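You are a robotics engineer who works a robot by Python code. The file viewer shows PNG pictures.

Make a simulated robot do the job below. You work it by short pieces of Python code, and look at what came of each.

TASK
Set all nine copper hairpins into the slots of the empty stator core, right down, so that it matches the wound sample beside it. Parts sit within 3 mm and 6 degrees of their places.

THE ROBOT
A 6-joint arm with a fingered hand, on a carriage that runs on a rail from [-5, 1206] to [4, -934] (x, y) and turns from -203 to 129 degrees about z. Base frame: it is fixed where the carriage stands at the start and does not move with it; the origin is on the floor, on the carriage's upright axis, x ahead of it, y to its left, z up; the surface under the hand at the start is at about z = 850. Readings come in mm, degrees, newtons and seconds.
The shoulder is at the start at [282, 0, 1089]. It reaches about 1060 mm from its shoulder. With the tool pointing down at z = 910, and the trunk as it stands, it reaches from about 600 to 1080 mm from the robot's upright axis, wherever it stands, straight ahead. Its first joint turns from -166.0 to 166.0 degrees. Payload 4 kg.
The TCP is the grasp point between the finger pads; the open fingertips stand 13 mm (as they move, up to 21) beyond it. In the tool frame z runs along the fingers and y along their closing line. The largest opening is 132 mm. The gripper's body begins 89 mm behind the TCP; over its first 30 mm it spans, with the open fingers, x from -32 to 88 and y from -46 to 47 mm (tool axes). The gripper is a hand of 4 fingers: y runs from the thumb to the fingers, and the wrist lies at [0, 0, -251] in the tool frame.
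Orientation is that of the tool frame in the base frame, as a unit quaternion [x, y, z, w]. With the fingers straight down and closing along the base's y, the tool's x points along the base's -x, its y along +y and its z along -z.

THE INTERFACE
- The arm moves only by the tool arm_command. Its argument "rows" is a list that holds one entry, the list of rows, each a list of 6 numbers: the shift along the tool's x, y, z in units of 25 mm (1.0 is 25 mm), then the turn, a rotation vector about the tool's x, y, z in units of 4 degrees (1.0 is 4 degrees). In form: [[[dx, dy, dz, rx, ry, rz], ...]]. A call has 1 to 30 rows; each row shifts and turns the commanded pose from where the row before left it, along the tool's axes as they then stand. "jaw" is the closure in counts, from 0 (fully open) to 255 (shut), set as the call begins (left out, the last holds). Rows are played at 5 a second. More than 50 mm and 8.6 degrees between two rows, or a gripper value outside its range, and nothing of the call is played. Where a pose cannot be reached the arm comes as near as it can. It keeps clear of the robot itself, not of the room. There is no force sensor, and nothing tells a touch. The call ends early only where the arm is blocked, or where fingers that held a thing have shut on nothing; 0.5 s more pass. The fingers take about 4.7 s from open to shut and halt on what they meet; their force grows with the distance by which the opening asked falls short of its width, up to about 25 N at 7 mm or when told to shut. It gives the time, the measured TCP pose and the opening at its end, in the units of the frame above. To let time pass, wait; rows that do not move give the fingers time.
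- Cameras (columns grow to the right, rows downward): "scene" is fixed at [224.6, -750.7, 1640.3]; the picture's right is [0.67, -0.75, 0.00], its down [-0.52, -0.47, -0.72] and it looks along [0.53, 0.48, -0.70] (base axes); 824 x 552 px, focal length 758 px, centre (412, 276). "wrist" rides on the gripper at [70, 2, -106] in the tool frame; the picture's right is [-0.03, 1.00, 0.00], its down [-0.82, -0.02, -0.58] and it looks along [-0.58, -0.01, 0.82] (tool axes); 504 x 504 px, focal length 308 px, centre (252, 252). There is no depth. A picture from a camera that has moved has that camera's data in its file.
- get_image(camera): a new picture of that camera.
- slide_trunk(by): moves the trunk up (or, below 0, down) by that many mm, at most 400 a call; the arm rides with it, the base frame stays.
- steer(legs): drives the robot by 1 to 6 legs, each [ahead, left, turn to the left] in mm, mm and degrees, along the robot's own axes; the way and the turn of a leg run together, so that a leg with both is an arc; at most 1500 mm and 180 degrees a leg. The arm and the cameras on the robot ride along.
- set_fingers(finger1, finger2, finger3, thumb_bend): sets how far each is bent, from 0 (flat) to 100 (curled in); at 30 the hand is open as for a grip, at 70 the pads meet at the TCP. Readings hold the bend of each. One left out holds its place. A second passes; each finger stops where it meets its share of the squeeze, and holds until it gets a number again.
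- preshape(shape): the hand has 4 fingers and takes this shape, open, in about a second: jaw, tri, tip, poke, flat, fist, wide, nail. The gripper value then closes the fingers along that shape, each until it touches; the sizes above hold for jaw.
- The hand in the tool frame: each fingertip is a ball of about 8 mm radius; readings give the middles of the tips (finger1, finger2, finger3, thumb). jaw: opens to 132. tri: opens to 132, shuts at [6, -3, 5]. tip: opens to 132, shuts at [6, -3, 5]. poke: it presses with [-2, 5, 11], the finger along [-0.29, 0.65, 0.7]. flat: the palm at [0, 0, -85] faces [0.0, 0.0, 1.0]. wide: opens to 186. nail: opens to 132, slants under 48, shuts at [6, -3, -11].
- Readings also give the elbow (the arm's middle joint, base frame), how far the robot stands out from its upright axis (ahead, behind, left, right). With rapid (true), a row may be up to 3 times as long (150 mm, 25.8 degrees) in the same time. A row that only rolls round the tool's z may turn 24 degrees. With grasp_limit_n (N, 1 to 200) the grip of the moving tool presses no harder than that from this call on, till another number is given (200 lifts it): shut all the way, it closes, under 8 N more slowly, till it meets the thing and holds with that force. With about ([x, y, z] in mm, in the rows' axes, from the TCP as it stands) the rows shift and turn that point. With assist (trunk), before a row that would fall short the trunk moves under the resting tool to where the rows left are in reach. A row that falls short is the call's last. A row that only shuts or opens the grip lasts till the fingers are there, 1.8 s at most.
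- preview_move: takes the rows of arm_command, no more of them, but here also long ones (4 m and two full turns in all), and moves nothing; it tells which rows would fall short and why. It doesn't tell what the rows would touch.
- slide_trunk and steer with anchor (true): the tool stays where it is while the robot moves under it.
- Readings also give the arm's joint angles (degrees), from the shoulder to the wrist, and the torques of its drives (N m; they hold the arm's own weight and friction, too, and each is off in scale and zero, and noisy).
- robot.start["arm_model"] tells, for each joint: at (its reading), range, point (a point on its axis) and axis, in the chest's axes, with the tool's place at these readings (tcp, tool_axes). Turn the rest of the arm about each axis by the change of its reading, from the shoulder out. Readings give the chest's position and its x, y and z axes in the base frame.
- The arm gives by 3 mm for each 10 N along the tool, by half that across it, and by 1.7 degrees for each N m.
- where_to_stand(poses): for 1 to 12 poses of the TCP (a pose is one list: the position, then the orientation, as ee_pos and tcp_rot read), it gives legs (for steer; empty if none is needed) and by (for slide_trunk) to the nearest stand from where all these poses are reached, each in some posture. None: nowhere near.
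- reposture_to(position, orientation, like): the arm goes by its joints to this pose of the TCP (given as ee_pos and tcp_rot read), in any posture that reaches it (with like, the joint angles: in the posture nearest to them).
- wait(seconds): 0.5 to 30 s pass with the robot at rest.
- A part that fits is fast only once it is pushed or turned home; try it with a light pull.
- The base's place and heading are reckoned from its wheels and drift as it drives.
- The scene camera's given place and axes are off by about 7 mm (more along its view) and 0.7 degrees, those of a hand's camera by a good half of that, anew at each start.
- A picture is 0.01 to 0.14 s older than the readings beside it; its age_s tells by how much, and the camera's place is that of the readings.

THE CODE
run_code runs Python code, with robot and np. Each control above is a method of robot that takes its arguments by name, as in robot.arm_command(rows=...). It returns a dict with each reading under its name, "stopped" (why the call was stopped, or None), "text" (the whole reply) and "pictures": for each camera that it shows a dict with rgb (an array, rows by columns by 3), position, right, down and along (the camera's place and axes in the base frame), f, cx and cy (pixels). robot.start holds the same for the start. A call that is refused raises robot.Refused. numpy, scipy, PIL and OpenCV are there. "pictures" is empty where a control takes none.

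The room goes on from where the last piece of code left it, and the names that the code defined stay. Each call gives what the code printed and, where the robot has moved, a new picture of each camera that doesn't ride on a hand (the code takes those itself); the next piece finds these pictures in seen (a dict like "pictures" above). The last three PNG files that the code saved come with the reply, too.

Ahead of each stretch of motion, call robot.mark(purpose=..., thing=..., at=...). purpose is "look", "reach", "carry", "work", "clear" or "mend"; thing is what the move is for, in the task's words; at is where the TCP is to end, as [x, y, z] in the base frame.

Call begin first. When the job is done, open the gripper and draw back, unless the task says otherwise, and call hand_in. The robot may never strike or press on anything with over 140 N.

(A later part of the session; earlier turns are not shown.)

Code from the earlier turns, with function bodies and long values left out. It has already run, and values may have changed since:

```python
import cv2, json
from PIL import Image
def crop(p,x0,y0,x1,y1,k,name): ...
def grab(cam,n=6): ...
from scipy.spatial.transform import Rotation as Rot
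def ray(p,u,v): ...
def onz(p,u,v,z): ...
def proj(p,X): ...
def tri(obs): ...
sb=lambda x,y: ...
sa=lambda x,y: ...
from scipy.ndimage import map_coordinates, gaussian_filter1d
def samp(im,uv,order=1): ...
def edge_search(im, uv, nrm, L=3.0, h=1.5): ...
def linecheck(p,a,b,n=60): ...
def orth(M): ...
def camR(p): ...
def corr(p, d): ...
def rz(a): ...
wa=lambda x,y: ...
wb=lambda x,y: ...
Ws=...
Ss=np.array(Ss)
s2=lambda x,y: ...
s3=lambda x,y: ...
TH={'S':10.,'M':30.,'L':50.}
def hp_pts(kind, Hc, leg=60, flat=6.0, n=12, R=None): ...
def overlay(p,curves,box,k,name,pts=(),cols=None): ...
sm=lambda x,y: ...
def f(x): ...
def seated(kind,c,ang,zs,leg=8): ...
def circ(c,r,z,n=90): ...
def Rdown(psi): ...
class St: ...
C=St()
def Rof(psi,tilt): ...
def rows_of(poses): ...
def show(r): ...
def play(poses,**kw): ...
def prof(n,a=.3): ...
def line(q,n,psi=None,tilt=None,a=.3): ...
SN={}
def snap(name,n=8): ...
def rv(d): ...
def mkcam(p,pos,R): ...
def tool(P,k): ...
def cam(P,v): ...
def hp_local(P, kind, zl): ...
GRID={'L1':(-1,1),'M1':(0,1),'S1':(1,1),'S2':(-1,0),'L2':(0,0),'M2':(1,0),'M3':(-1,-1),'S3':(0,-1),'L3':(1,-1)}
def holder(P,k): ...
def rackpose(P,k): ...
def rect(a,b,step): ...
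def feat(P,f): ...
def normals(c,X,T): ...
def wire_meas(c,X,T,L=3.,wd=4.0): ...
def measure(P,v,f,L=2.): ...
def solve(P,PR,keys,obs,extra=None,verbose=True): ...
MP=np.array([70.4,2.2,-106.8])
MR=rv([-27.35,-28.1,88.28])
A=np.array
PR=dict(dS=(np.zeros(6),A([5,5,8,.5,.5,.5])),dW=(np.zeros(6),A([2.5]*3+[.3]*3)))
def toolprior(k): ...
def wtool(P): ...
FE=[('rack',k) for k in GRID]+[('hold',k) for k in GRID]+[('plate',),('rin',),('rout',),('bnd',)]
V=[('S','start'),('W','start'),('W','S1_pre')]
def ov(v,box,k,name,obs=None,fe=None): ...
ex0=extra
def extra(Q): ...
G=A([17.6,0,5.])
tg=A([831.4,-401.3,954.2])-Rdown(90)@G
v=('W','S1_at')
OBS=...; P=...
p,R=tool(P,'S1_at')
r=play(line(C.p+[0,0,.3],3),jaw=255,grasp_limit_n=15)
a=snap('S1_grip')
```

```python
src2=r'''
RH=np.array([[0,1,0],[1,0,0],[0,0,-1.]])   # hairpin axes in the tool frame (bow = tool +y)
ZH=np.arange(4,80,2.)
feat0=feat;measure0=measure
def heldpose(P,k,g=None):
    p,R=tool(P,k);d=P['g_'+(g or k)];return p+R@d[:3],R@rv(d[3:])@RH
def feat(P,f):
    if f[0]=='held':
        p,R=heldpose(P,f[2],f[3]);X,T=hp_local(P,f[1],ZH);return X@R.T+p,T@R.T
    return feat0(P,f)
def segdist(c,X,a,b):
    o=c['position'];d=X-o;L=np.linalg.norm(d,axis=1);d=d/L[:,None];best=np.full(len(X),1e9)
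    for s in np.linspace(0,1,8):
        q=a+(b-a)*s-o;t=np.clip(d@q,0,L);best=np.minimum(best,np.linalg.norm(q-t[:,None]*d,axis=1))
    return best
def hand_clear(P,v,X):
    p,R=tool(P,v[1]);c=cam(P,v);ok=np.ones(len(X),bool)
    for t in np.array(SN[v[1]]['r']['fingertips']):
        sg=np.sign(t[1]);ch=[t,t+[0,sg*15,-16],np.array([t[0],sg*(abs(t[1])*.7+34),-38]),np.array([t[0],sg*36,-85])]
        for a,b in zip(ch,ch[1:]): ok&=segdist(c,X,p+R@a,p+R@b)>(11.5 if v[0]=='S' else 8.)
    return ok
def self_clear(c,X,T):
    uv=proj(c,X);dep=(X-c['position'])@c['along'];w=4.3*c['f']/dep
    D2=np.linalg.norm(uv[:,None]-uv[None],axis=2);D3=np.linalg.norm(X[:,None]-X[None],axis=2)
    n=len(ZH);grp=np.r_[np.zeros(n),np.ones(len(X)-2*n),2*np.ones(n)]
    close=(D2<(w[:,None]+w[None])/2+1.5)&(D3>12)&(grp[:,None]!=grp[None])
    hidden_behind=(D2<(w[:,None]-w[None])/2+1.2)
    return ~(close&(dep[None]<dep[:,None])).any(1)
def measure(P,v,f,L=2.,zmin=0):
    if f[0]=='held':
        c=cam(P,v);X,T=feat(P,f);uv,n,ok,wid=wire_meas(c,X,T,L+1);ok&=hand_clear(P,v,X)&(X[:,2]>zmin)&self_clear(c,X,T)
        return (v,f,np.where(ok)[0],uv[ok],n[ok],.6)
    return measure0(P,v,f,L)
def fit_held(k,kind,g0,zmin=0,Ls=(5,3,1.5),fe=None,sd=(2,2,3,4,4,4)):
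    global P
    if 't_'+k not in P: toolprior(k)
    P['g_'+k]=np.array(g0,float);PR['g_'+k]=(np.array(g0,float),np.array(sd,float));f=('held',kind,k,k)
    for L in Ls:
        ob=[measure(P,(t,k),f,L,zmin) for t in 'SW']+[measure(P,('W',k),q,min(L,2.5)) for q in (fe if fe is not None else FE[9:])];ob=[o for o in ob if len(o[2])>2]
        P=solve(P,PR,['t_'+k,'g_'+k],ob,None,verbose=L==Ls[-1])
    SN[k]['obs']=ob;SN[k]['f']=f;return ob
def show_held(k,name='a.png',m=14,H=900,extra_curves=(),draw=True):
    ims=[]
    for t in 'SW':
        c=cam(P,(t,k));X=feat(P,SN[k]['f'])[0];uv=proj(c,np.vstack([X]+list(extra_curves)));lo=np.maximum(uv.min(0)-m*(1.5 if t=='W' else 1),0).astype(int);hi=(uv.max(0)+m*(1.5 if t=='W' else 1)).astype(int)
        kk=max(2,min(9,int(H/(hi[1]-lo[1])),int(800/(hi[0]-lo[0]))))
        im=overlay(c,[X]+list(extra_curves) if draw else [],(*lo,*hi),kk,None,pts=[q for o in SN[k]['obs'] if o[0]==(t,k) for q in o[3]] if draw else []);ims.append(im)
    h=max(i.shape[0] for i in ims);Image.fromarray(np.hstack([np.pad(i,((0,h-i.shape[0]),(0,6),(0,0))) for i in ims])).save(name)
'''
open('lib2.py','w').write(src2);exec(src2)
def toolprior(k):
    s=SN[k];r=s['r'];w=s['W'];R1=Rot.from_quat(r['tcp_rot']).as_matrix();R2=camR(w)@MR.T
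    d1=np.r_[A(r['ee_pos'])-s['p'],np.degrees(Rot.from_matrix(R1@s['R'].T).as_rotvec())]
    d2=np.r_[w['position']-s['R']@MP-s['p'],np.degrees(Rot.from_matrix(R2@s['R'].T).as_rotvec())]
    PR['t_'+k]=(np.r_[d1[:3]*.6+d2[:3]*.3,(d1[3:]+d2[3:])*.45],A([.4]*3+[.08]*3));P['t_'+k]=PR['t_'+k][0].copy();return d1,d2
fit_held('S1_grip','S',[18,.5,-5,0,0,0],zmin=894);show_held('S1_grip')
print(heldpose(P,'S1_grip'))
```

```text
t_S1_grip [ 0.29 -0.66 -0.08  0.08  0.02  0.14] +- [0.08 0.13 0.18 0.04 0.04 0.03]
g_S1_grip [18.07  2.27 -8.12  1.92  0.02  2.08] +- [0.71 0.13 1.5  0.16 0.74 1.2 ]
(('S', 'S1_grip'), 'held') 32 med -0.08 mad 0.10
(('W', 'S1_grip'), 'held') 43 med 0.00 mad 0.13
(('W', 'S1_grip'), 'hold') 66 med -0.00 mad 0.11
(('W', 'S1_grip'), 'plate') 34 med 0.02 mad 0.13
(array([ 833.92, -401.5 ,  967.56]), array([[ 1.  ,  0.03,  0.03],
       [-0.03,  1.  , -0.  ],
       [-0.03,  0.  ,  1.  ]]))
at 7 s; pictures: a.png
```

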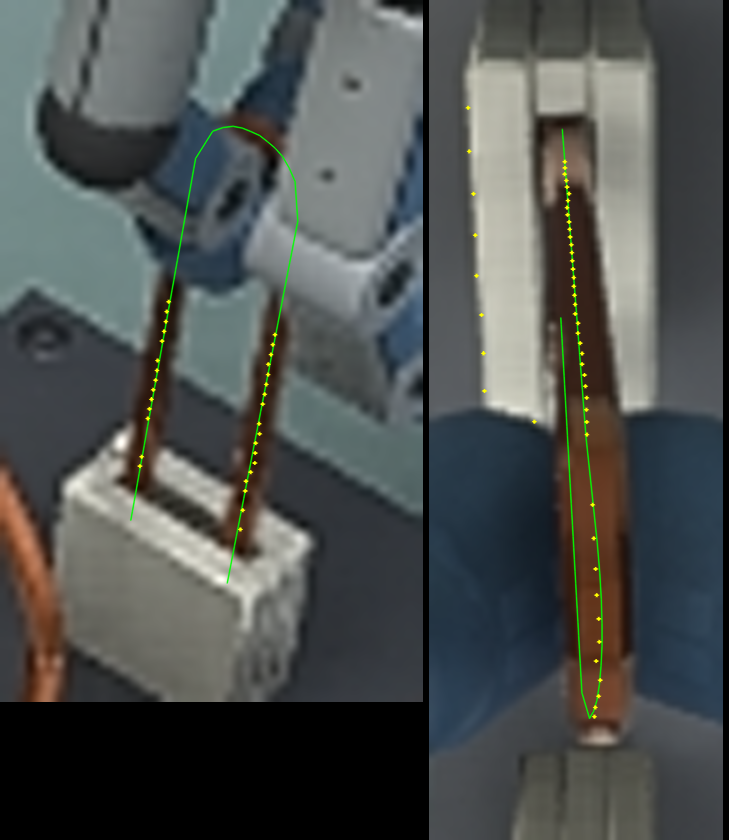

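```python
def ss(t,a,b,acc=.3):
    u=np.clip((np.asarray(t,float)-a)/(b-a),0,1);vm=1/(1-acc)
    return np.where(u<acc,vm*u*u/2/acc,np.where(u>1-acc,1-vm*(1-u)**2/2/acc,vm*(u-acc/2)))
def arc(q,psi,ztop,n,up,hor,down=None,tilt=None,piv=G,rot=None):
    # up/hor/down: (first,last) row of each overlapping part; the pivot point moves straight in plan
    q=A(q,float);tilt=C.tilt if tilt is None else A(tilt,float);a0=C.p+C.R@piv;a1=q+Rof(psi,tilt)@piv;out=[]
    for i in range(1,n+1):
        s=float(ss(i,*hor));sr=float(ss(i,*(rot or hor)));ps=C.psi+(psi-C.psi)*sr;tl=C.tilt+(tilt-C.tilt)*s;p=a0+(a1-a0)*s-Rof(ps,tl)@piv
        p[2]=C.p[2]+(ztop-C.p[2])*float(ss(i,*up))+((q[2]-ztop)*float(ss(i,*down)) if down else 0);out.append((p,ps,tl))
    return out
SEC={'blue':-50,'white':190,'red':70}
def secang(col): return P['st'][3]+SEC[col]
def apex_target(col,z):
    a=np.radians(secang(col));return A([P['st'][0]+52*np.cos(a),P['st'][1]+52*np.sin(a),z])
psi=90+secang('red');tg=apex_target('red',1050)-Rdown(psi)@[18,1,-7.5];print(psi,tg)
robot.mark(purpose='carry',thing='small copper hairpin',at=[tg[0],tg[1],955])
r=play(arc(tg,psi,tg[2],20,(0,11),(5,20)))
a=snap('S1_hov');crop(a['W'],0,0,504,504,2,'a.png');crop(a['S'],300,150,440,310,7,'b.png')
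```

```text
50.30588363353925 [ 737.96 -236.99 1042.5 ]
t 11.6 stopped None pos [737.9, -237.0, 1043.0] err [-0.06 -0.01  0.5 ] rerr [-0.06 -0.15  0.36] w 0.1
  tips [[17.9, 6.7, 4.9], [-18.3, 6.8, 3.9], [-18.0, -6.9, 3.7], [17.3, -6.3, 5.1]] 
  q [27.4, 19.8, 0.0, 104.7, 0.0, 55.4, 12.0] tq [-0.91, -18.43, 0.88, -9.29, -0.17, 0.13, -0.13] chest [282.8, 0.1, 1089.6]
at 12 s; pictures: scene, a.png, b.png
```

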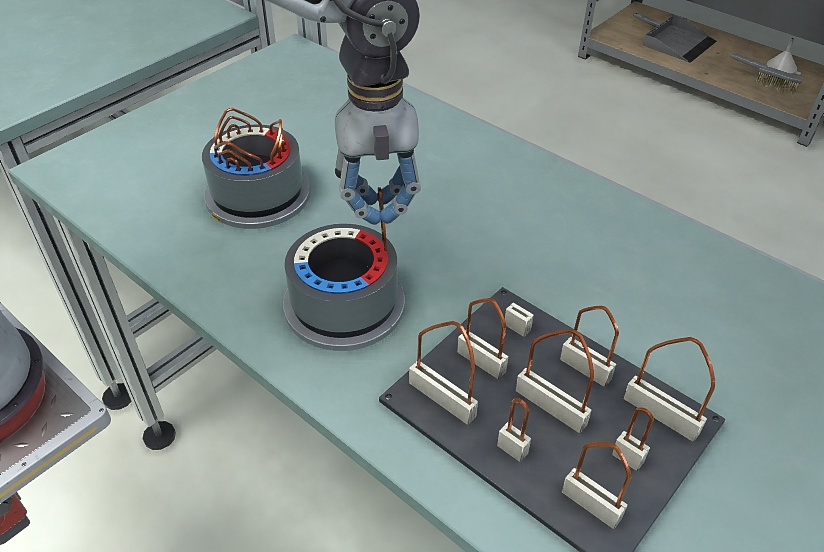

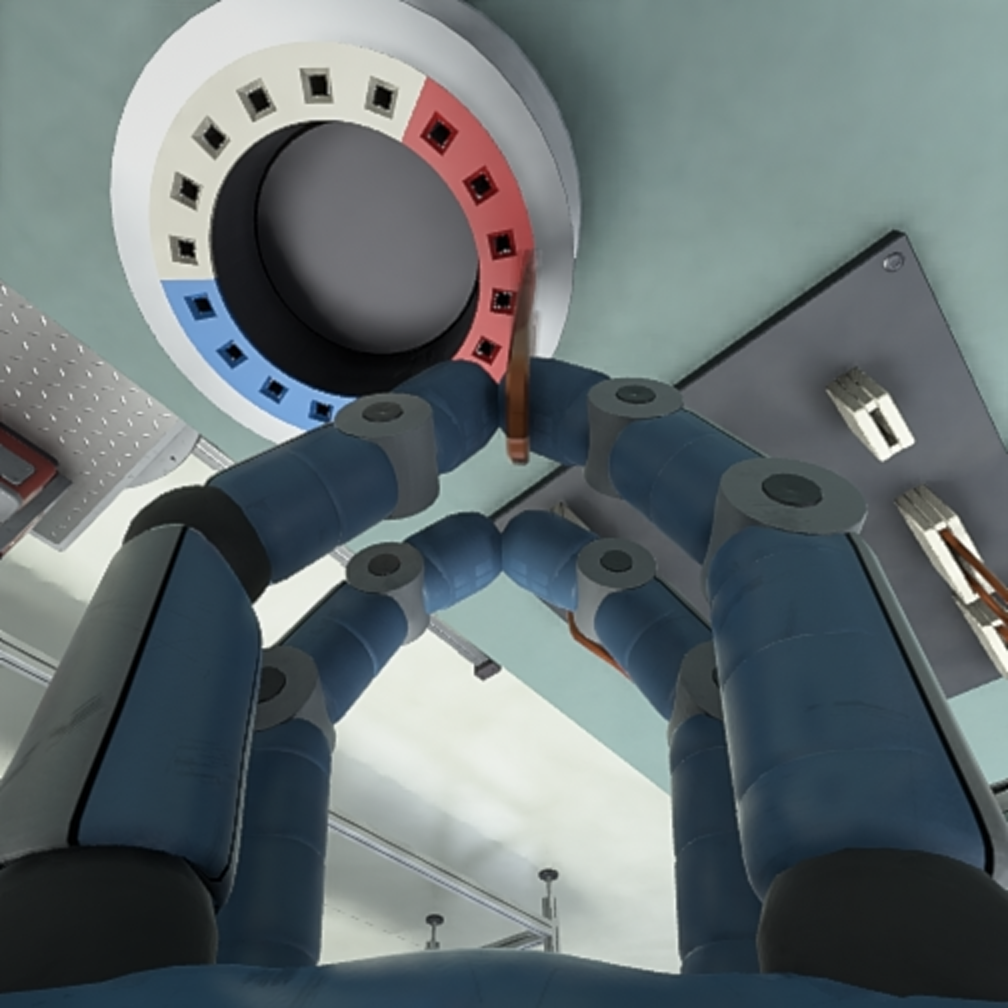

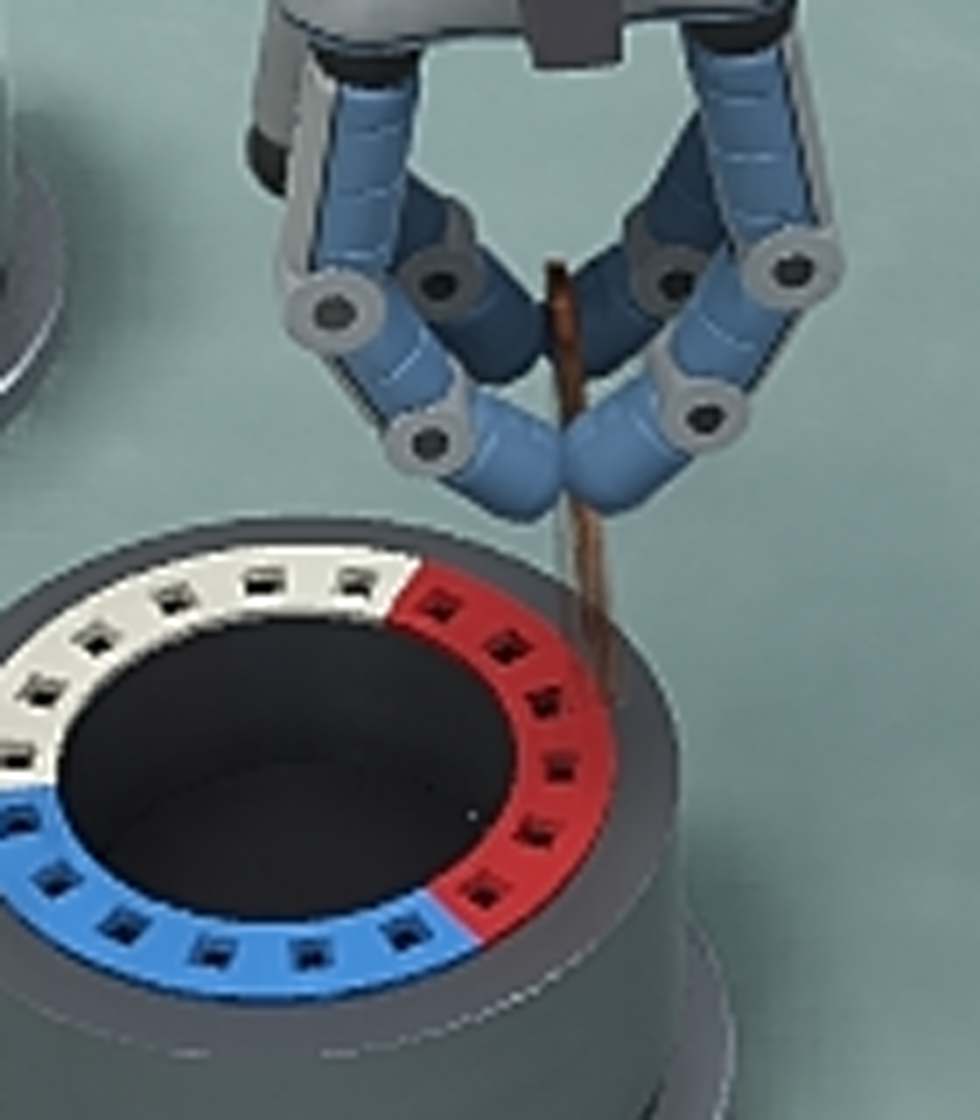

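```python
ims=[];ims2=[]
for i in range(6):
    ims.append(robot.get_image(camera='wrist')['pictures']['wrist']['rgb'][100:250,232:282]);ims2.append(robot.get_image(camera='scene')['pictures']['scene']['rgb'][175:275,366:396])
im=np.hstack(ims);crop(im,0,0,im.shape[1],im.shape[0],5,'a.png');im=np.hstack(ims2);crop(im,0,0,im.shape[1],im.shape[0],8,'b.png')
```

```text
at 12 s; pictures: a.png, b.png
```

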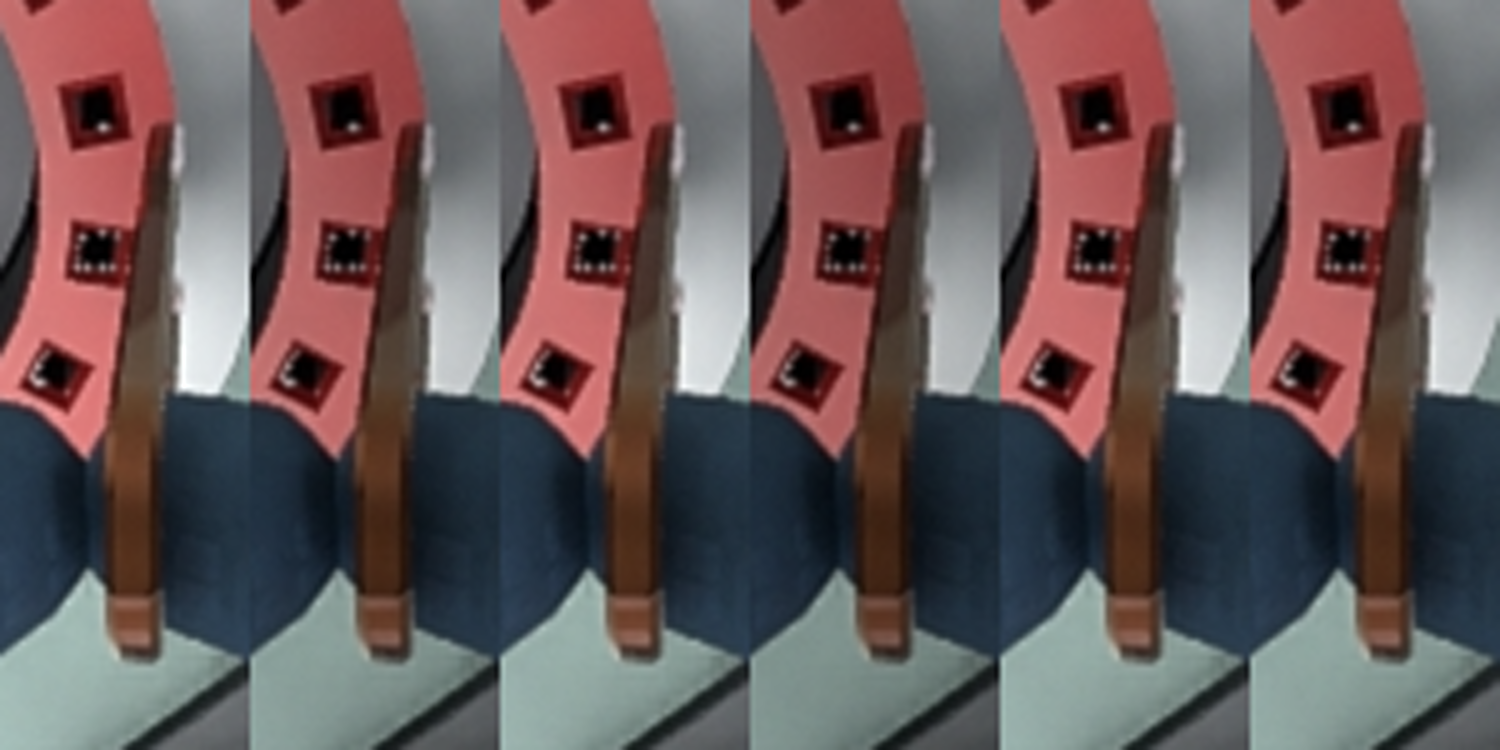

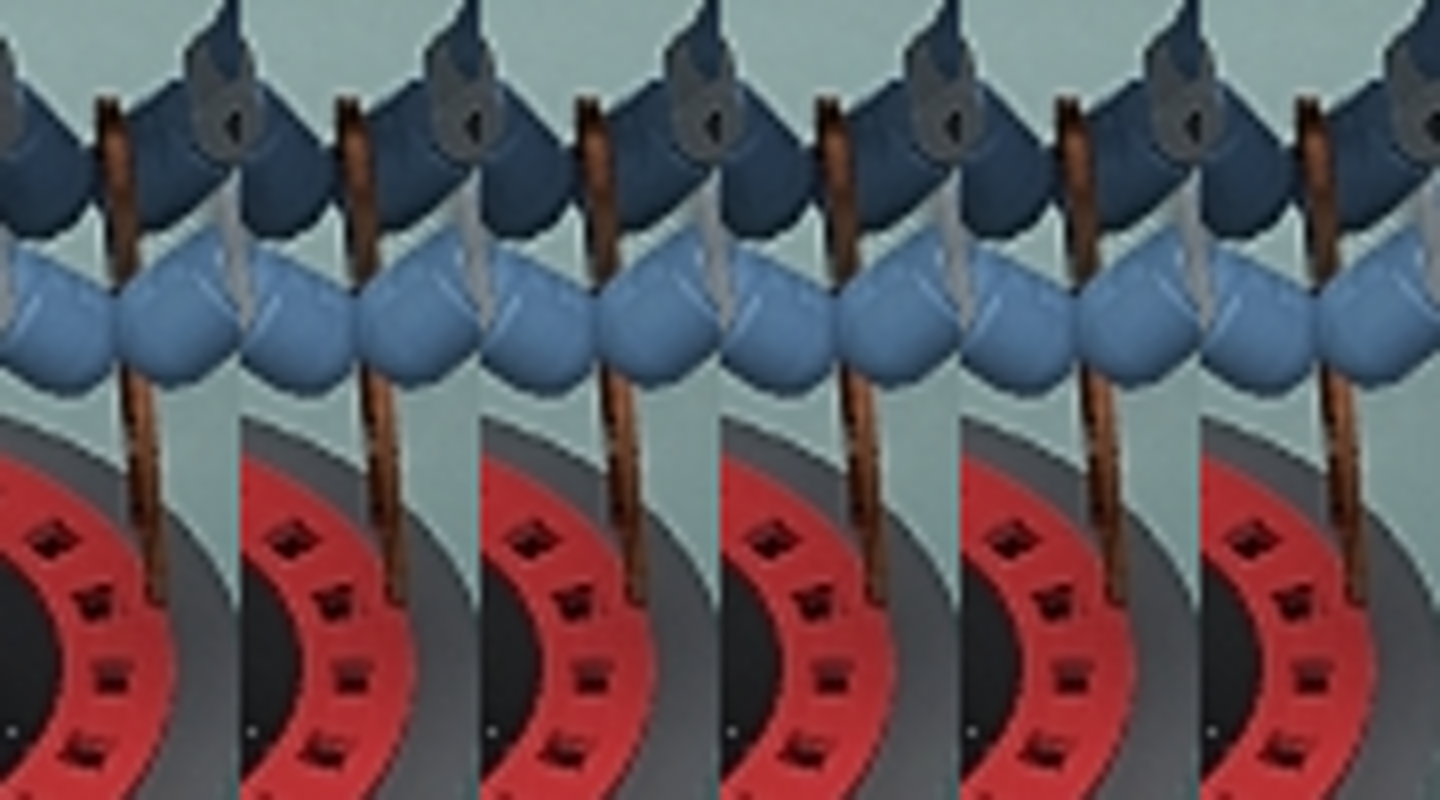

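```python
a=snap('S1_hov');toolprior('S1_hov')
src3=r'''
feat1=feat;measure1=measure
def feat(P,f):
    if f[0]=='sq':
        s=P['st'];X,T=rect(P['sq'][0],P['sq'][1],(3,3));X=X+[P['R'][0],0,0];Rs=[rz(s[3]-20*i) for i in range(18)]
        return np.vstack([X@R.T for R in Rs])+s[:3],np.vstack([T@R.T for R in Rs])
    return feat1(P,f)
def measure(P,v,f,L=2.,zmin=0):
    if f[0] in('sq','rin','rout'):
        c=cam(P,v);X,T=feat(P,f);uv,n,ok,dep,fs=normals(c,X,T);out=np.cross(T,[0,0,1.])
        n*=np.sign(((proj(c,X+.1*out)-uv)*n).sum(1))[:,None];far=((X-c['position'])*out).sum(1)>0
        if f[0]=='sq':
            L=min(L,1.2);o,con,A_,B=edge_search(c['f32'],uv,n,L=L,h=1.25)
            ok&=(dep<270)&(abs(o)<L)&(B.max(1)>140)&(A_.max(1)<.85*B.max(1))&(A_.max(1)>.25*B.max(1))
            ok&=(A_*B).sum(1)/np.linalg.norm(A_,axis=1)/np.linalg.norm(B,axis=1)>.97
        else:
            o,con,A_,B=edge_search(c['f32'],uv,n,L=L);ok&=far&(abs(o)<L-.1)&(A_.max(1)>140)&(con>50)&(np.ptp(B,axis=1)<35)
        if v[0]=='W': ok&=hand_clear(P,v,X)
        return (v,f,np.where(ok)[0],(uv+o[:,None]*n)[ok],n[ok],.5)
    return measure1(P,v,f,L,zmin)
def refit(newv,Ls=(3,1.5),pk=('dW','dS','st','R','sq','ring','grid')):
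    global P,OBS
    for L in Ls:
        for v in newv:
            if v not in V: V.append(v)
            OBS=[o for o in OBS if o[0]!=v]+[o for o in [measure(P,v,f,L) for f in FE if not (f[0]=='rack' and f[1] in SN[v[1]].get('gone',()))] if len(o[2])>2]
        vs={'t_'+v[1] for v in V}
        P=solve(P,PR,[k for k in P if k not in('zs','leg') and not k.startswith('g_') and (not k.startswith('t_') or k in vs)],OBS,extra,verbose=False)
    for k in list(pk)+['t_'+v[1] for v in newv]:print(k,P[k])
'''
open('lib3.py','w').write(src3);exec(src3)
FE.append(('sq',));P['sq']=A([4.3,4.3]);PR['sq']=(A([4.3,4.3]),1.)
GONE=['S1'];SN['S1_hov']['gone']=list(GONE)
snap0=snap
def snap(n,k=8):
    a=snap0(n,k);a['gone']=list(GONE);return a
refit([('W','S1_hov')],(3,1.5,1.5))
c=cam(P,('W','S1_hov'));sq=feat(P,('sq',))[0].reshape(18,12,3)
overlay(c,list(sq)+[feat(P,(q,))[0] for q in('rin','rout')],(60,10,300,240),5,'a.png',pts=[q for o in OBS if o[0]==('W','S1_hov') for q in o[3]])
crop(a['W'],240,110,290,160,20,'b.png');crop(a['S'],368,228,400,266,25,'c.png')
```

```text
dW [ 0.4  -2.02 -0.09  0.25 -0.12 -0.39]
dS [-7.04  0.98  6.75 -0.53  0.38 -0.28]
st [ 709.83 -190.21  940.12 -109.59]
R [51.99]
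sq [4.11 4.05]
ring [-8.31 10.11]
grid [ 751.65 -509.58  891.68    0.34   79.88  107.87]
t_S1_hov [-0.1   0.25  0.5  -0.01 -0.09  0.3 ]
at 12 s; pictures: a.png, b.png, c.png
```

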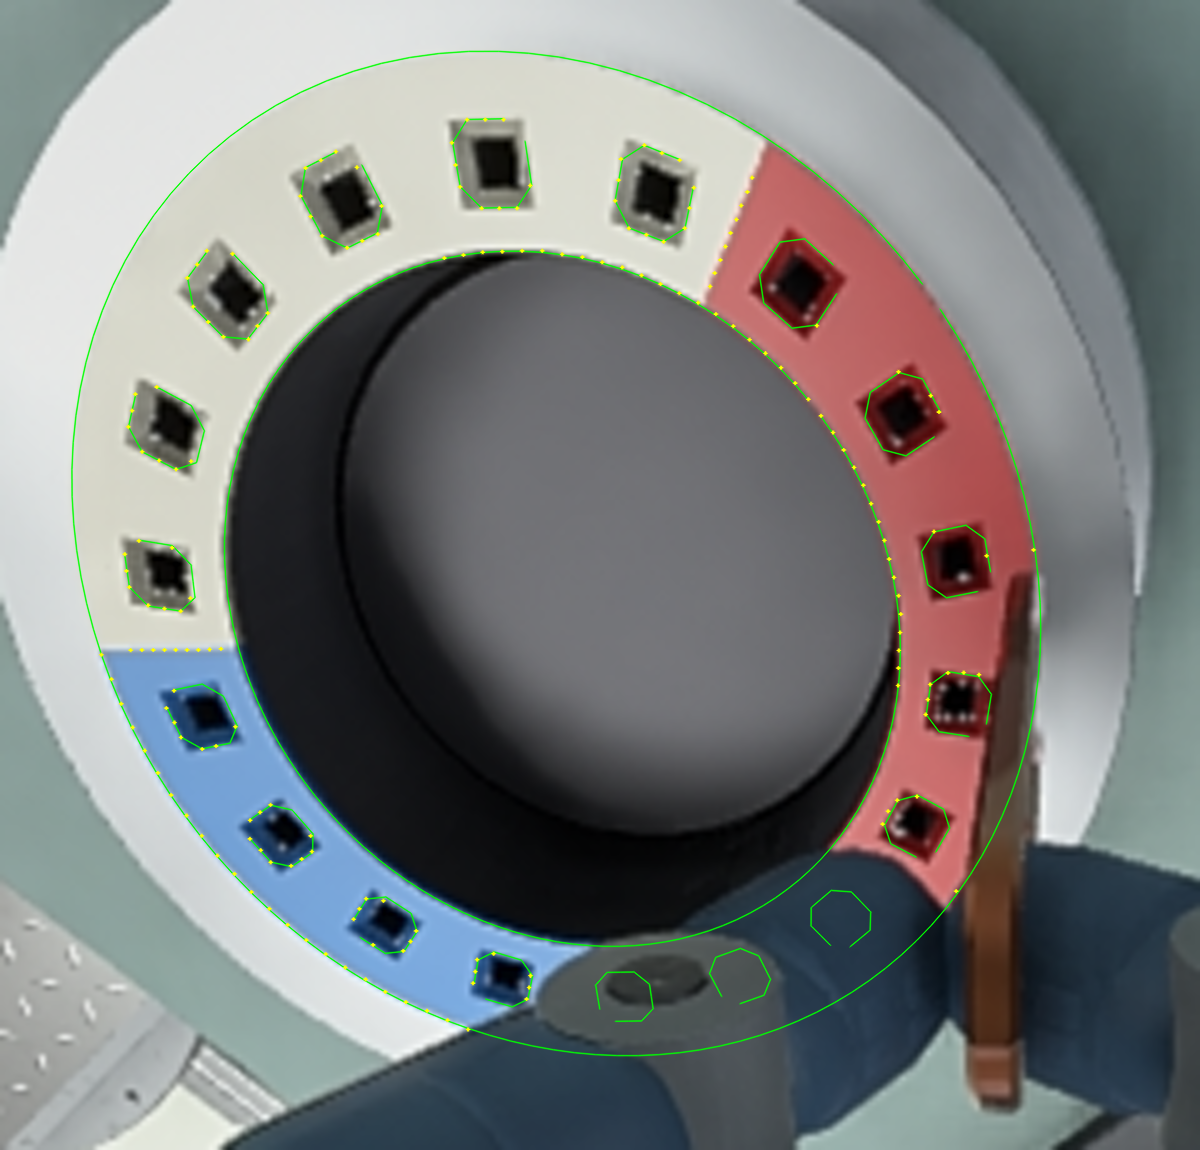

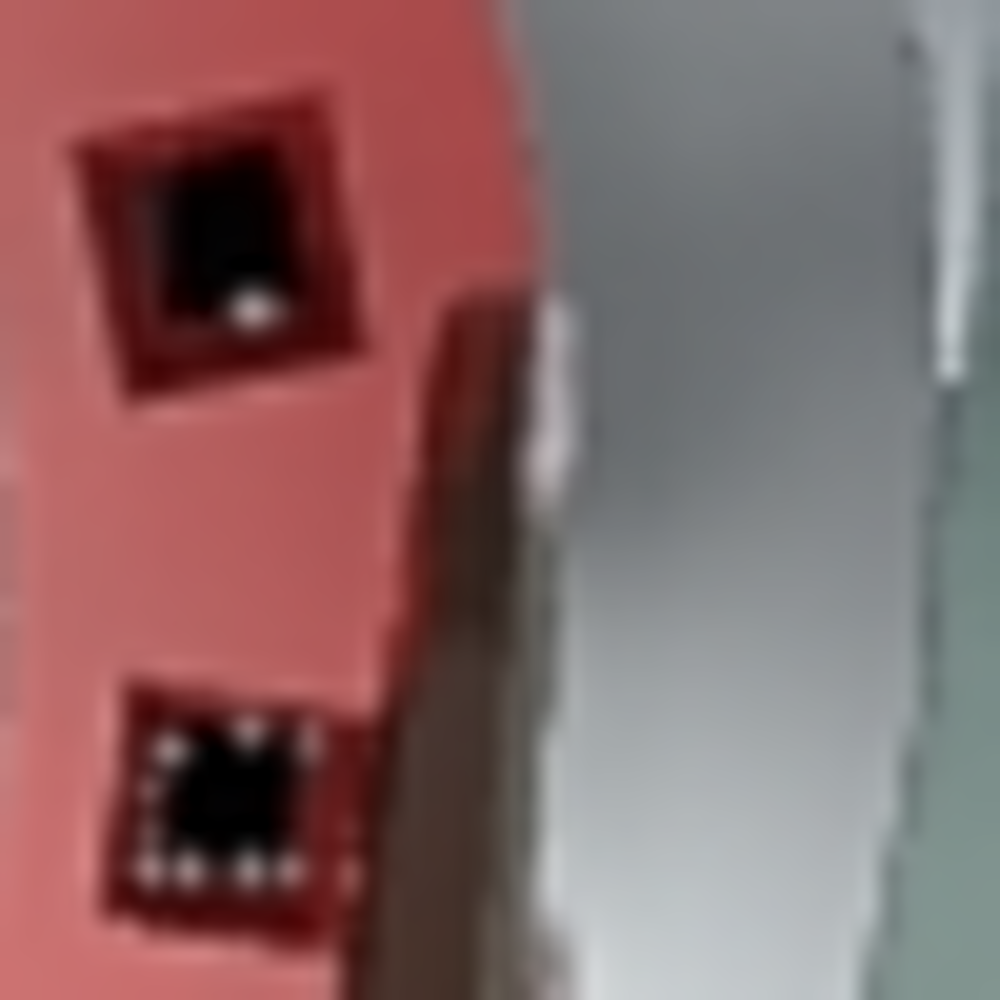

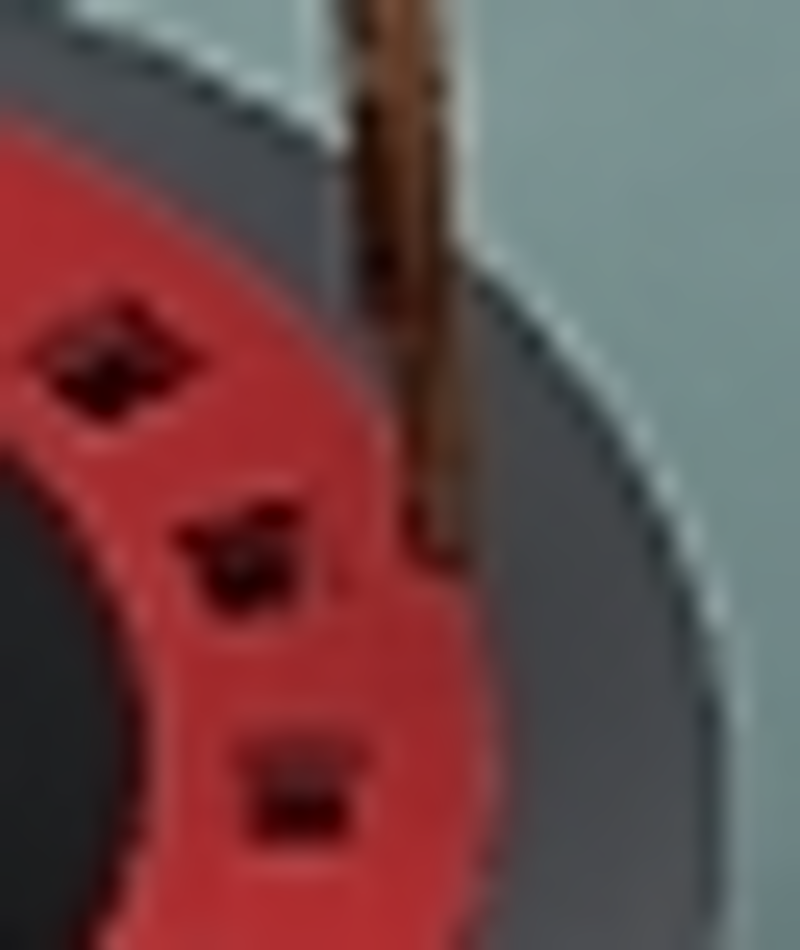

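```python
src4=r'''
feat2=feat;measure2=measure
_o=np.array([[2,-1.2],[2,1.2],[1.2,2],[-1.2,2],[-2,1.2],[-2,-1.2],[-1.2,-2],[1.2,-2]]);OCT=np.stack([_o,(_o+np.roll(_o,-1,0))/2],1).reshape(16,2)
def hp_mesh(P,kind):
    X,T=hp_local(P,kind,np.linspace(1.5,P['leg'][0],34));rad=X+[P['R'][0],0,0];rad[:,2]=0;rad/=np.linalg.norm(rad,axis=1)[:,None];B=np.cross(T,rad)
    return X[:,None]+OCT[None,:,:1]*rad[:,None]+OCT[None,:,1:]*B[:,None]
def hp_tips(P,kind):
    R=P['R'][0];th=np.radians(TH[kind]);return np.array([[R*(np.cos(th)-1),s*R*np.sin(th),-P['H'+kind][0]-P['leg'][0]] for s in(1,-1)])
def feat(P,f):
    if f[0]=='mesh':
        p,R=heldpose(P,f[2],f[3]);return hp_mesh(P,f[1]).reshape(-1,3)@R.T+p,None
    return feat2(P,f)
def raster(c,X,k=8):
    uv=proj(c,X);lo=np.floor(uv.min(0))-4;sz=((np.ceil(uv.max(0))+4-lo)*k).astype(int);m=np.zeros(sz[::-1],np.uint8);q=((uv-lo)*k-.5).reshape(-1,16,2)
    for i in range(len(q)-1): cv2.fillConvexPoly(m,cv2.convexHull((np.vstack([q[i],q[i+1]])*16).astype(np.int32)),1,8,4)
    return m,lo,uv
def edge2(im,uv,nrm,L):
    t=np.arange(-L-1.5,L+1.5+1e-6,0.125);pr=sum(samp(im,uv[:,None]+t[None,:,None]*nrm[:,None]+s*nrm[:,None,::-1]*[1,-1]) for s in(-.6,0,.6))/3
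    d=gaussian_filter1d(pr,4,axis=1,order=1)*8;y=d@[.3,.59,.11];g=np.sqrt(y**2+.15*((d-y[...,None])**2).sum(2))
    pk=np.zeros_like(g);pk[:,1:-1]=g[:,1:-1]*((g[:,1:-1]>=g[:,2:])&(g[:,1:-1]>g[:,:-2]));sc=pk*np.exp(-.5*(t/L)**2)*(abs(t)<=L);k=sc.argmax(1);i=np.arange(len(k))
    return t[k],pk[i,k]*(sc[i,k]>0)
def measure(P,v,f,L=2.,zmin=0):
    if f[0]=='mesh':
        c=cam(P,v);X=feat(P,f)[0];m,lo,uv=raster(c,X);sd=cv2.distanceTransform(m,cv2.DIST_L2,5)/8;q=(uv-lo)*8
        b=cv2.GaussianBlur(m.astype(np.float32),(0,0),3);gy,gx=np.gradient(b);n=-np.stack([samp(gx,q),samp(gy,q)],1);nn=np.linalg.norm(n,axis=1);n/=nn[:,None]+1e-9
        h,w=c['rgb'].shape[:2];ok=(samp(sd,q)<.22)&(nn>.1)&(X[:,2]>zmin)&(uv.min(1)>5)&(uv[:,0]<w-5)&(uv[:,1]<h-5)&(samp(m.astype(np.float32),q+n*12)<.5)
        idx=np.where(ok)[0];idx=idx[hand_clear(P,v,X[idx])];keep=[]
        for i in idx:
            if not keep or np.linalg.norm(uv[keep]-uv[i],axis=1).min()>.8: keep.append(i)
        idx=np.array(keep,int)
        if len(idx)==0: return (v,f,idx,uv[idx],n[idx],.6)
        o,con=edge2(c['f32'],uv[idx],n[idx],L);g=con>5;idx=idx[g]
        return (v,f,idx,uv[idx]+o[g,None]*n[idx],n[idx],.6)
    return measure2(P,v,f,L,zmin)
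def slots_of(col,kind):
    a=np.radians(secang(col)+np.array([1,-1])*TH[kind]);return np.stack([P['st'][0]+52*np.cos(a),P['st'][1]+52*np.sin(a),P['st'][2]+0*a],1)
def fit_mesh(k,kind,g0=None,zmin=0,Ls=(2,1.5,1),free=(),sd=(2,2,3,4,4,4),ex=None,verbose=True):
    global P
    if 't_'+k not in P: toolprior(k)
    if g0 is not None: P['g_'+k]=np.array(g0,float);PR['g_'+k]=(np.array(g0,float),np.array(sd,float))
    f=('mesh',kind,k,k)
    for j,L in enumerate(Ls):
        ob=[measure(P,(t,k),f,L,zmin) for t in 'SW']+[measure(P,('W',k),q,max(1.5,min(L,2.5))) for q in FE[9:]];ob=[o for o in ob if len(o[2])>2]
        P=solve(P,PR,['t_'+k,'g_'+k]+list(free),ob,ex,verbose=verbose and j==len(Ls)-1)
    SN[k]['obs']=ob;SN[k]['f']=f;SN[k]['kind']=kind
def report(k,col):
    kind=SN[k]['kind'];p,R=heldpose(P,k);Rs=rz(secang(col));tp=hp_tips(P,kind)@R.T+p;sl=slots_of(col,kind)
    print('tips - slots (radial, tangential, z):',((tp-sl)@Rs).tolist() and (tp-sl)[0]@Rs,(tp-sl)[1]@Rs,'\napex',(p-apex_target(col,P['st'][2]))@Rs,'rot (about radial, tangential, z)',np.degrees(Rot.from_matrix(Rs.T@R).as_rotvec()))
def show_mesh(k,col=None,name='a.png',m=10,H=1000,zmin=0):
    ims=[];kind=SN[k]['kind']
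    for t in 'SW':
        c=cam(P,(t,k));X=feat(P,('mesh',kind,k,k))[0];Xv=X[X[:,2]>zmin];uv=proj(c,Xv if col is None else np.vstack([Xv,slots_of(col,kind)]));mm=m*(2 if t=='W' else 1);lo=np.maximum(uv.min(0)-mm,0).astype(int);hi=(uv.max(0)+mm).astype(int)
        kk=max(2,min(10,int(H/(hi[1]-lo[1])),int(800/(hi[0]-lo[0]))));im=overlay(c,[],(*lo,*hi),kk,None)
        Xc=X.copy().reshape(-1,16,3);Xc=Xc[Xc[:,:,2].mean(1)>zmin].reshape(-1,3)
        mk,l0,_=raster(c,Xc);cs,_=cv2.findContours(mk,cv2.RETR_LIST,cv2.CHAIN_APPROX_NONE)
        for q in cs:
            for z in (((q[::6,0]+.5)/8+l0-lo)*kk).astype(int):
                if 0<=z[1]<im.shape[0] and 0<=z[0]<im.shape[1]: im[max(z[1]-1,0):z[1]+1,max(z[0]-1,0):z[0]+1]=(0,255,0)
        ims.append(im)
    h=max(i.shape[0] for i in ims);Image.fromarray(np.hstack([np.pad(i,((0,h-i.shape[0]),(0,6),(0,0))) for i in ims])).save(name)
'''
open('lib4.py','w').write(src4);exec(src4)
k='S1_hov';P['leg']=A([82.]);P['g_'+k]=A([18,3,-6,-3,0,0.]);PR['g_'+k]=(P['g_'+k].copy(),A([1,3,3,5,5,5.]))
def ex(Q):
    p,R=heldpose(Q,k);tp=hp_tips(Q,'S');w=cam(Q,('W',k));s=cam(Q,('S',k));M=feat(Q,('mesh','S',k,k))[0]
    return np.r_[proj(w,p+R@(tp[0]+[0,2,0]))-[265.6,124.4],proj(s,p+R@(tp[1]+[0,-2,0]))-[385.4,251.1],proj(w,p)[0]-258.9,proj(w,M)[:,1].max()-232,proj(s,M)[:,1].min()-187.3,proj(s,p+R@tp[0])[0]-383.8]/.3
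P=solve(P,PR,['g_'+k,'leg'],[],ex);print(ex(P))
fit_mesh(k,'S',free=['leg'],Ls=(1.5,1,1));report(k,'red');show_mesh(k,'red')
```

```text
g_S1_hov [18.41  3.42 -5.22 -3.14 -0.11  3.87] +- [0.23 0.11 0.32 0.15 0.19 1.09]
leg [86.3] +- [0.58]
[-0.92 -0.08 -0.05 -0.19 -0.    0.06  0.08  2.12]
t_S1_hov [-0.1   0.24  0.53 -0.01 -0.09  0.29] +- [0.11 0.07 0.11 0.03 0.05 0.02]
g_S1_hov [18.1   3.42 -4.68 -3.28  0.04  3.71] +- [0.56 0.09 0.86 0.08 0.4  0.39]
leg [85.69] +- [1.19]
(('S', 'S1_hov'), 'mesh') 43 med -0.22 mad 0.26
(('W', 'S1_hov'), 'mesh') 85 med 0.17 mad 0.23
(('W', 'S1_hov'), 'hold') 25 med 0.14 mad 0.16
(('W', 'S1_hov'), 'plate') 25 med -0.06 mad 0.10
(('W', 'S1_hov'), 'rin') 37 med 0.15 mad 0.15
(('W', 'S1_hov'), 'rout') 25 med 0.15 mad 0.15
(('W', 'S1_hov'), 'bnd') 18 med 0.06 mad 0.24
(('W', 'S1_hov'), 'sq') 109 med -0.01 mad 0.12
tips - slots (radial, tangential, z): [ 8.54  0.13 16.06] [ 7.44  0.16 16.  ] 
apex [  2.62   0.11 107.61] rot (about radial, tangential, z) [ 0.09 -3.36 -3.52]
at 12 s; pictures: a.png
```

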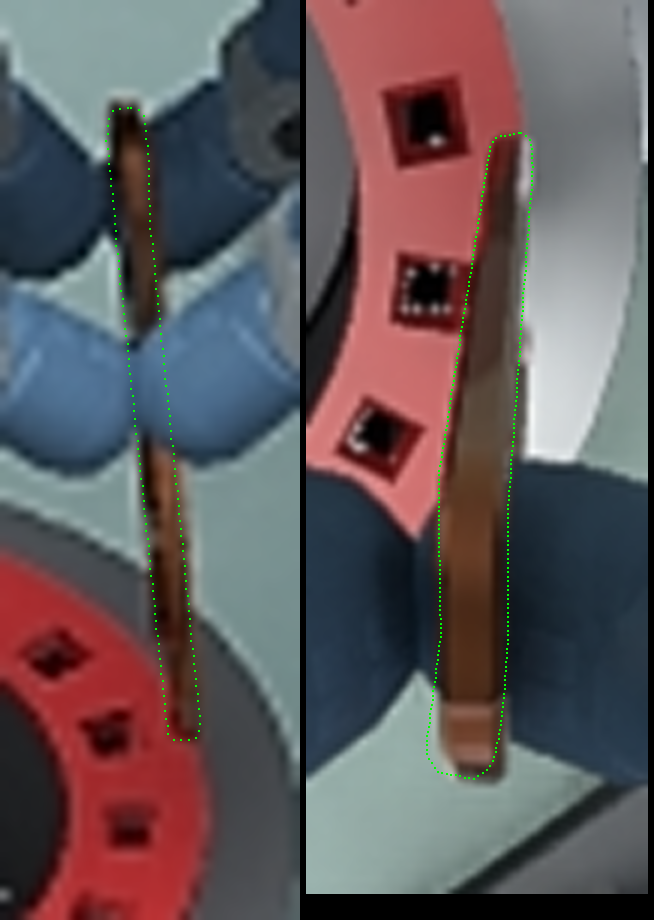

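```python
hp_local0=hp_local
def hp_local(P,kind,zl):
    X,T=hp_local0(P,kind,zl)
    if kind=='S':
        x0=P['R'][0]*(np.cos(np.radians(10))-1);X[:,0]=x0+(X[:,0]-x0)*P['bowS'][0]
    return X,T
def hp_mesh(P,kind):
    X,T=hp_local(P,kind,np.linspace(1.5,P['leg'][0],34));an=np.arctan2(X[:,1],X[:,0]+P['R'][0])*(P['bowS'][1] if kind=='S' else 1);rad=np.stack([np.cos(an),np.sin(an),0*an],1);B=np.cross(T,rad)
    return X[:,None]+(OCT[None,:,:1]*rad[:,None]+OCT[None,:,1:]*B[:,None])*P['bowS'][2]
P['bowS']=A([0.,1,1]);PR['bowS']=(A([0.,1,1]),A([1,1,.05]))
P=solve(P,PR,['g_'+k,'leg'],[],ex)
fit_mesh(k,'S',free=['leg','bowS'],Ls=(1.5,1,1),ex=ex);print(ex(P));report(k,'red');show_mesh(k,'red')
crop(SN[k]['W'],235,165,285,240,14,'b.png')
```

```text
g_S1_hov [18.4   3.41 -5.25 -3.14 -0.11  3.89] +- [0.23 0.11 0.32 0.15 0.19 1.09]
leg [86.35] +- [0.58]
t_S1_hov [-0.13  0.26  0.49 -0.02 -0.1   0.29] +- [0.11 0.07 0.11 0.03 0.05 0.02]
g_S1_hov [18.38  3.46 -5.34 -3.22 -0.12  3.59] +- [0.2  0.07 0.3  0.07 0.16 0.35]
leg [86.36] +- [0.51]
bowS [-0.05  0.33  1.  ] +- [0.17 0.42 0.03]
(('S', 'S1_hov'), 'mesh') 51 med -0.25 mad 0.38
(('W', 'S1_hov'), 'mesh') 90 med 0.00 mad 0.13
(('W', 'S1_hov'), 'hold') 25 med 0.15 mad 0.17
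(('W', 'S1_hov'), 'plate') 25 med -0.05 mad 0.12
(('W', 'S1_hov'), 'rin') 37 med 0.13 mad 0.13
(('W', 'S1_hov'), 'rout') 25 med 0.16 mad 0.17
(('W', 'S1_hov'), 'bnd') 18 med 0.06 mad 0.21
(('W', 'S1_hov'), 'sq') 108 med -0.00 mad 0.12
[-0.23  0.17  0.48 -0.3   0.46  0.02  0.12  2.4 ]
tips - slots (radial, tangential, z): [ 8.47  0.16 15.98] [ 7.4   0.2  15.97] 
apex [  2.62   0.39 108.24] rot (about radial, tangential, z) [-0.06 -3.3  -3.4 ]
at 12 s; pictures: a.png, b.png
```

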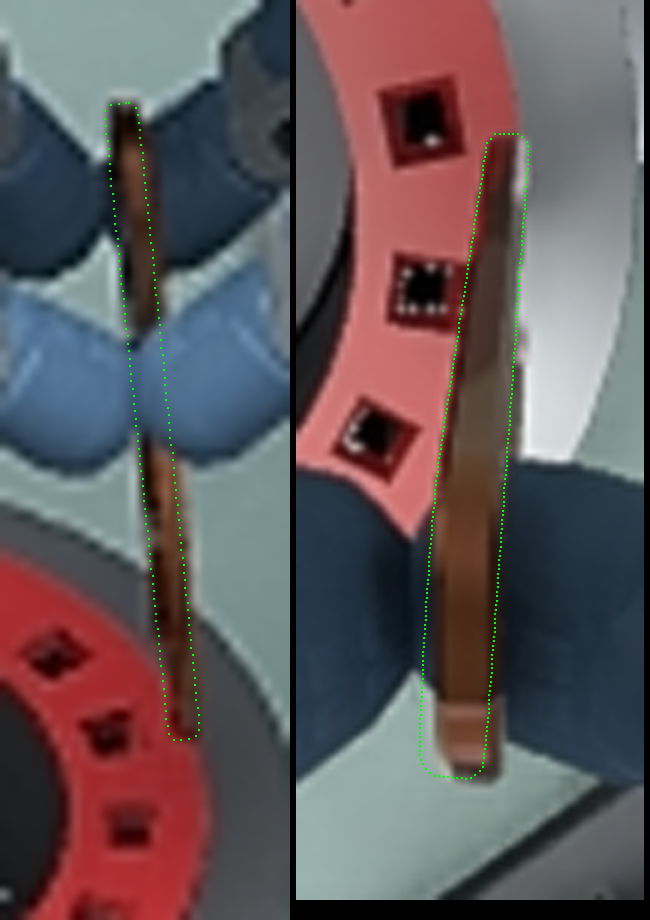

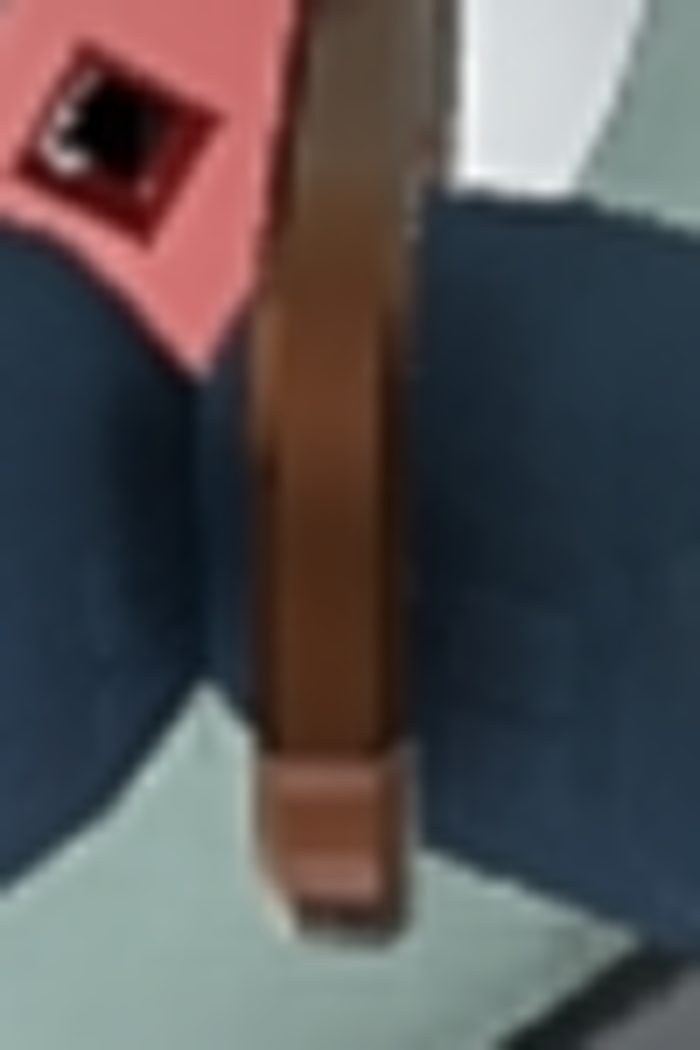

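```python
P['bowS']=A([0.,0,1])
f=('mesh','S',k,k);g=P['g_'+k].copy();g[5]=0;P['g_'+k]=g;PR['g_'+k]=(g.copy(),A([.1,2,.1,3,.1,4]))
for t in 'SW':
    P['g_'+k]=g.copy()
    for L in (1.5,1,1):
        ob=[measure(P,(t,k),f,L)];P=solve(P,PR,['g_'+k],ob,None,verbose=L==1.5 and False)
    print(t,P['g_'+k]);report(k,'red')
show_mesh(k,'red')
c=cam(P,('S',k));sq=feat(P,('sq',))[0].reshape(18,12,3)
overlay(c,list(sq)+[feat(P,(q,))[0] for q in('rin','rout')],(288,222,396,300),12,'b.png')
print(np.abs(SN[k]['S']['f32'][280:330,280:400]-SN['start']['S']['f32'][280:330,280:400]).mean())
```

```text
S [18.38  4.05 -5.35 -2.74 -0.12  0.04]
tips - slots (radial, tangential, z): [ 7.73  0.3  15.94] [ 7.78  0.3  15.96] 
apex [  3.2    0.39 108.24] rot (about radial, tangential, z) [-0.06 -2.83  0.15]
W [18.33  4.02 -5.36 -3.23 -0.16  0.  ]
tips - slots (radial, tangential, z): [ 8.49  0.19 15.99] [ 8.55  0.19 16.02] 
apex [  3.17   0.35 108.26] rot (about radial, tangential, z) [-0.1  -3.32  0.19]
2.1640139
at 12 s; pictures: a.png, b.png
```

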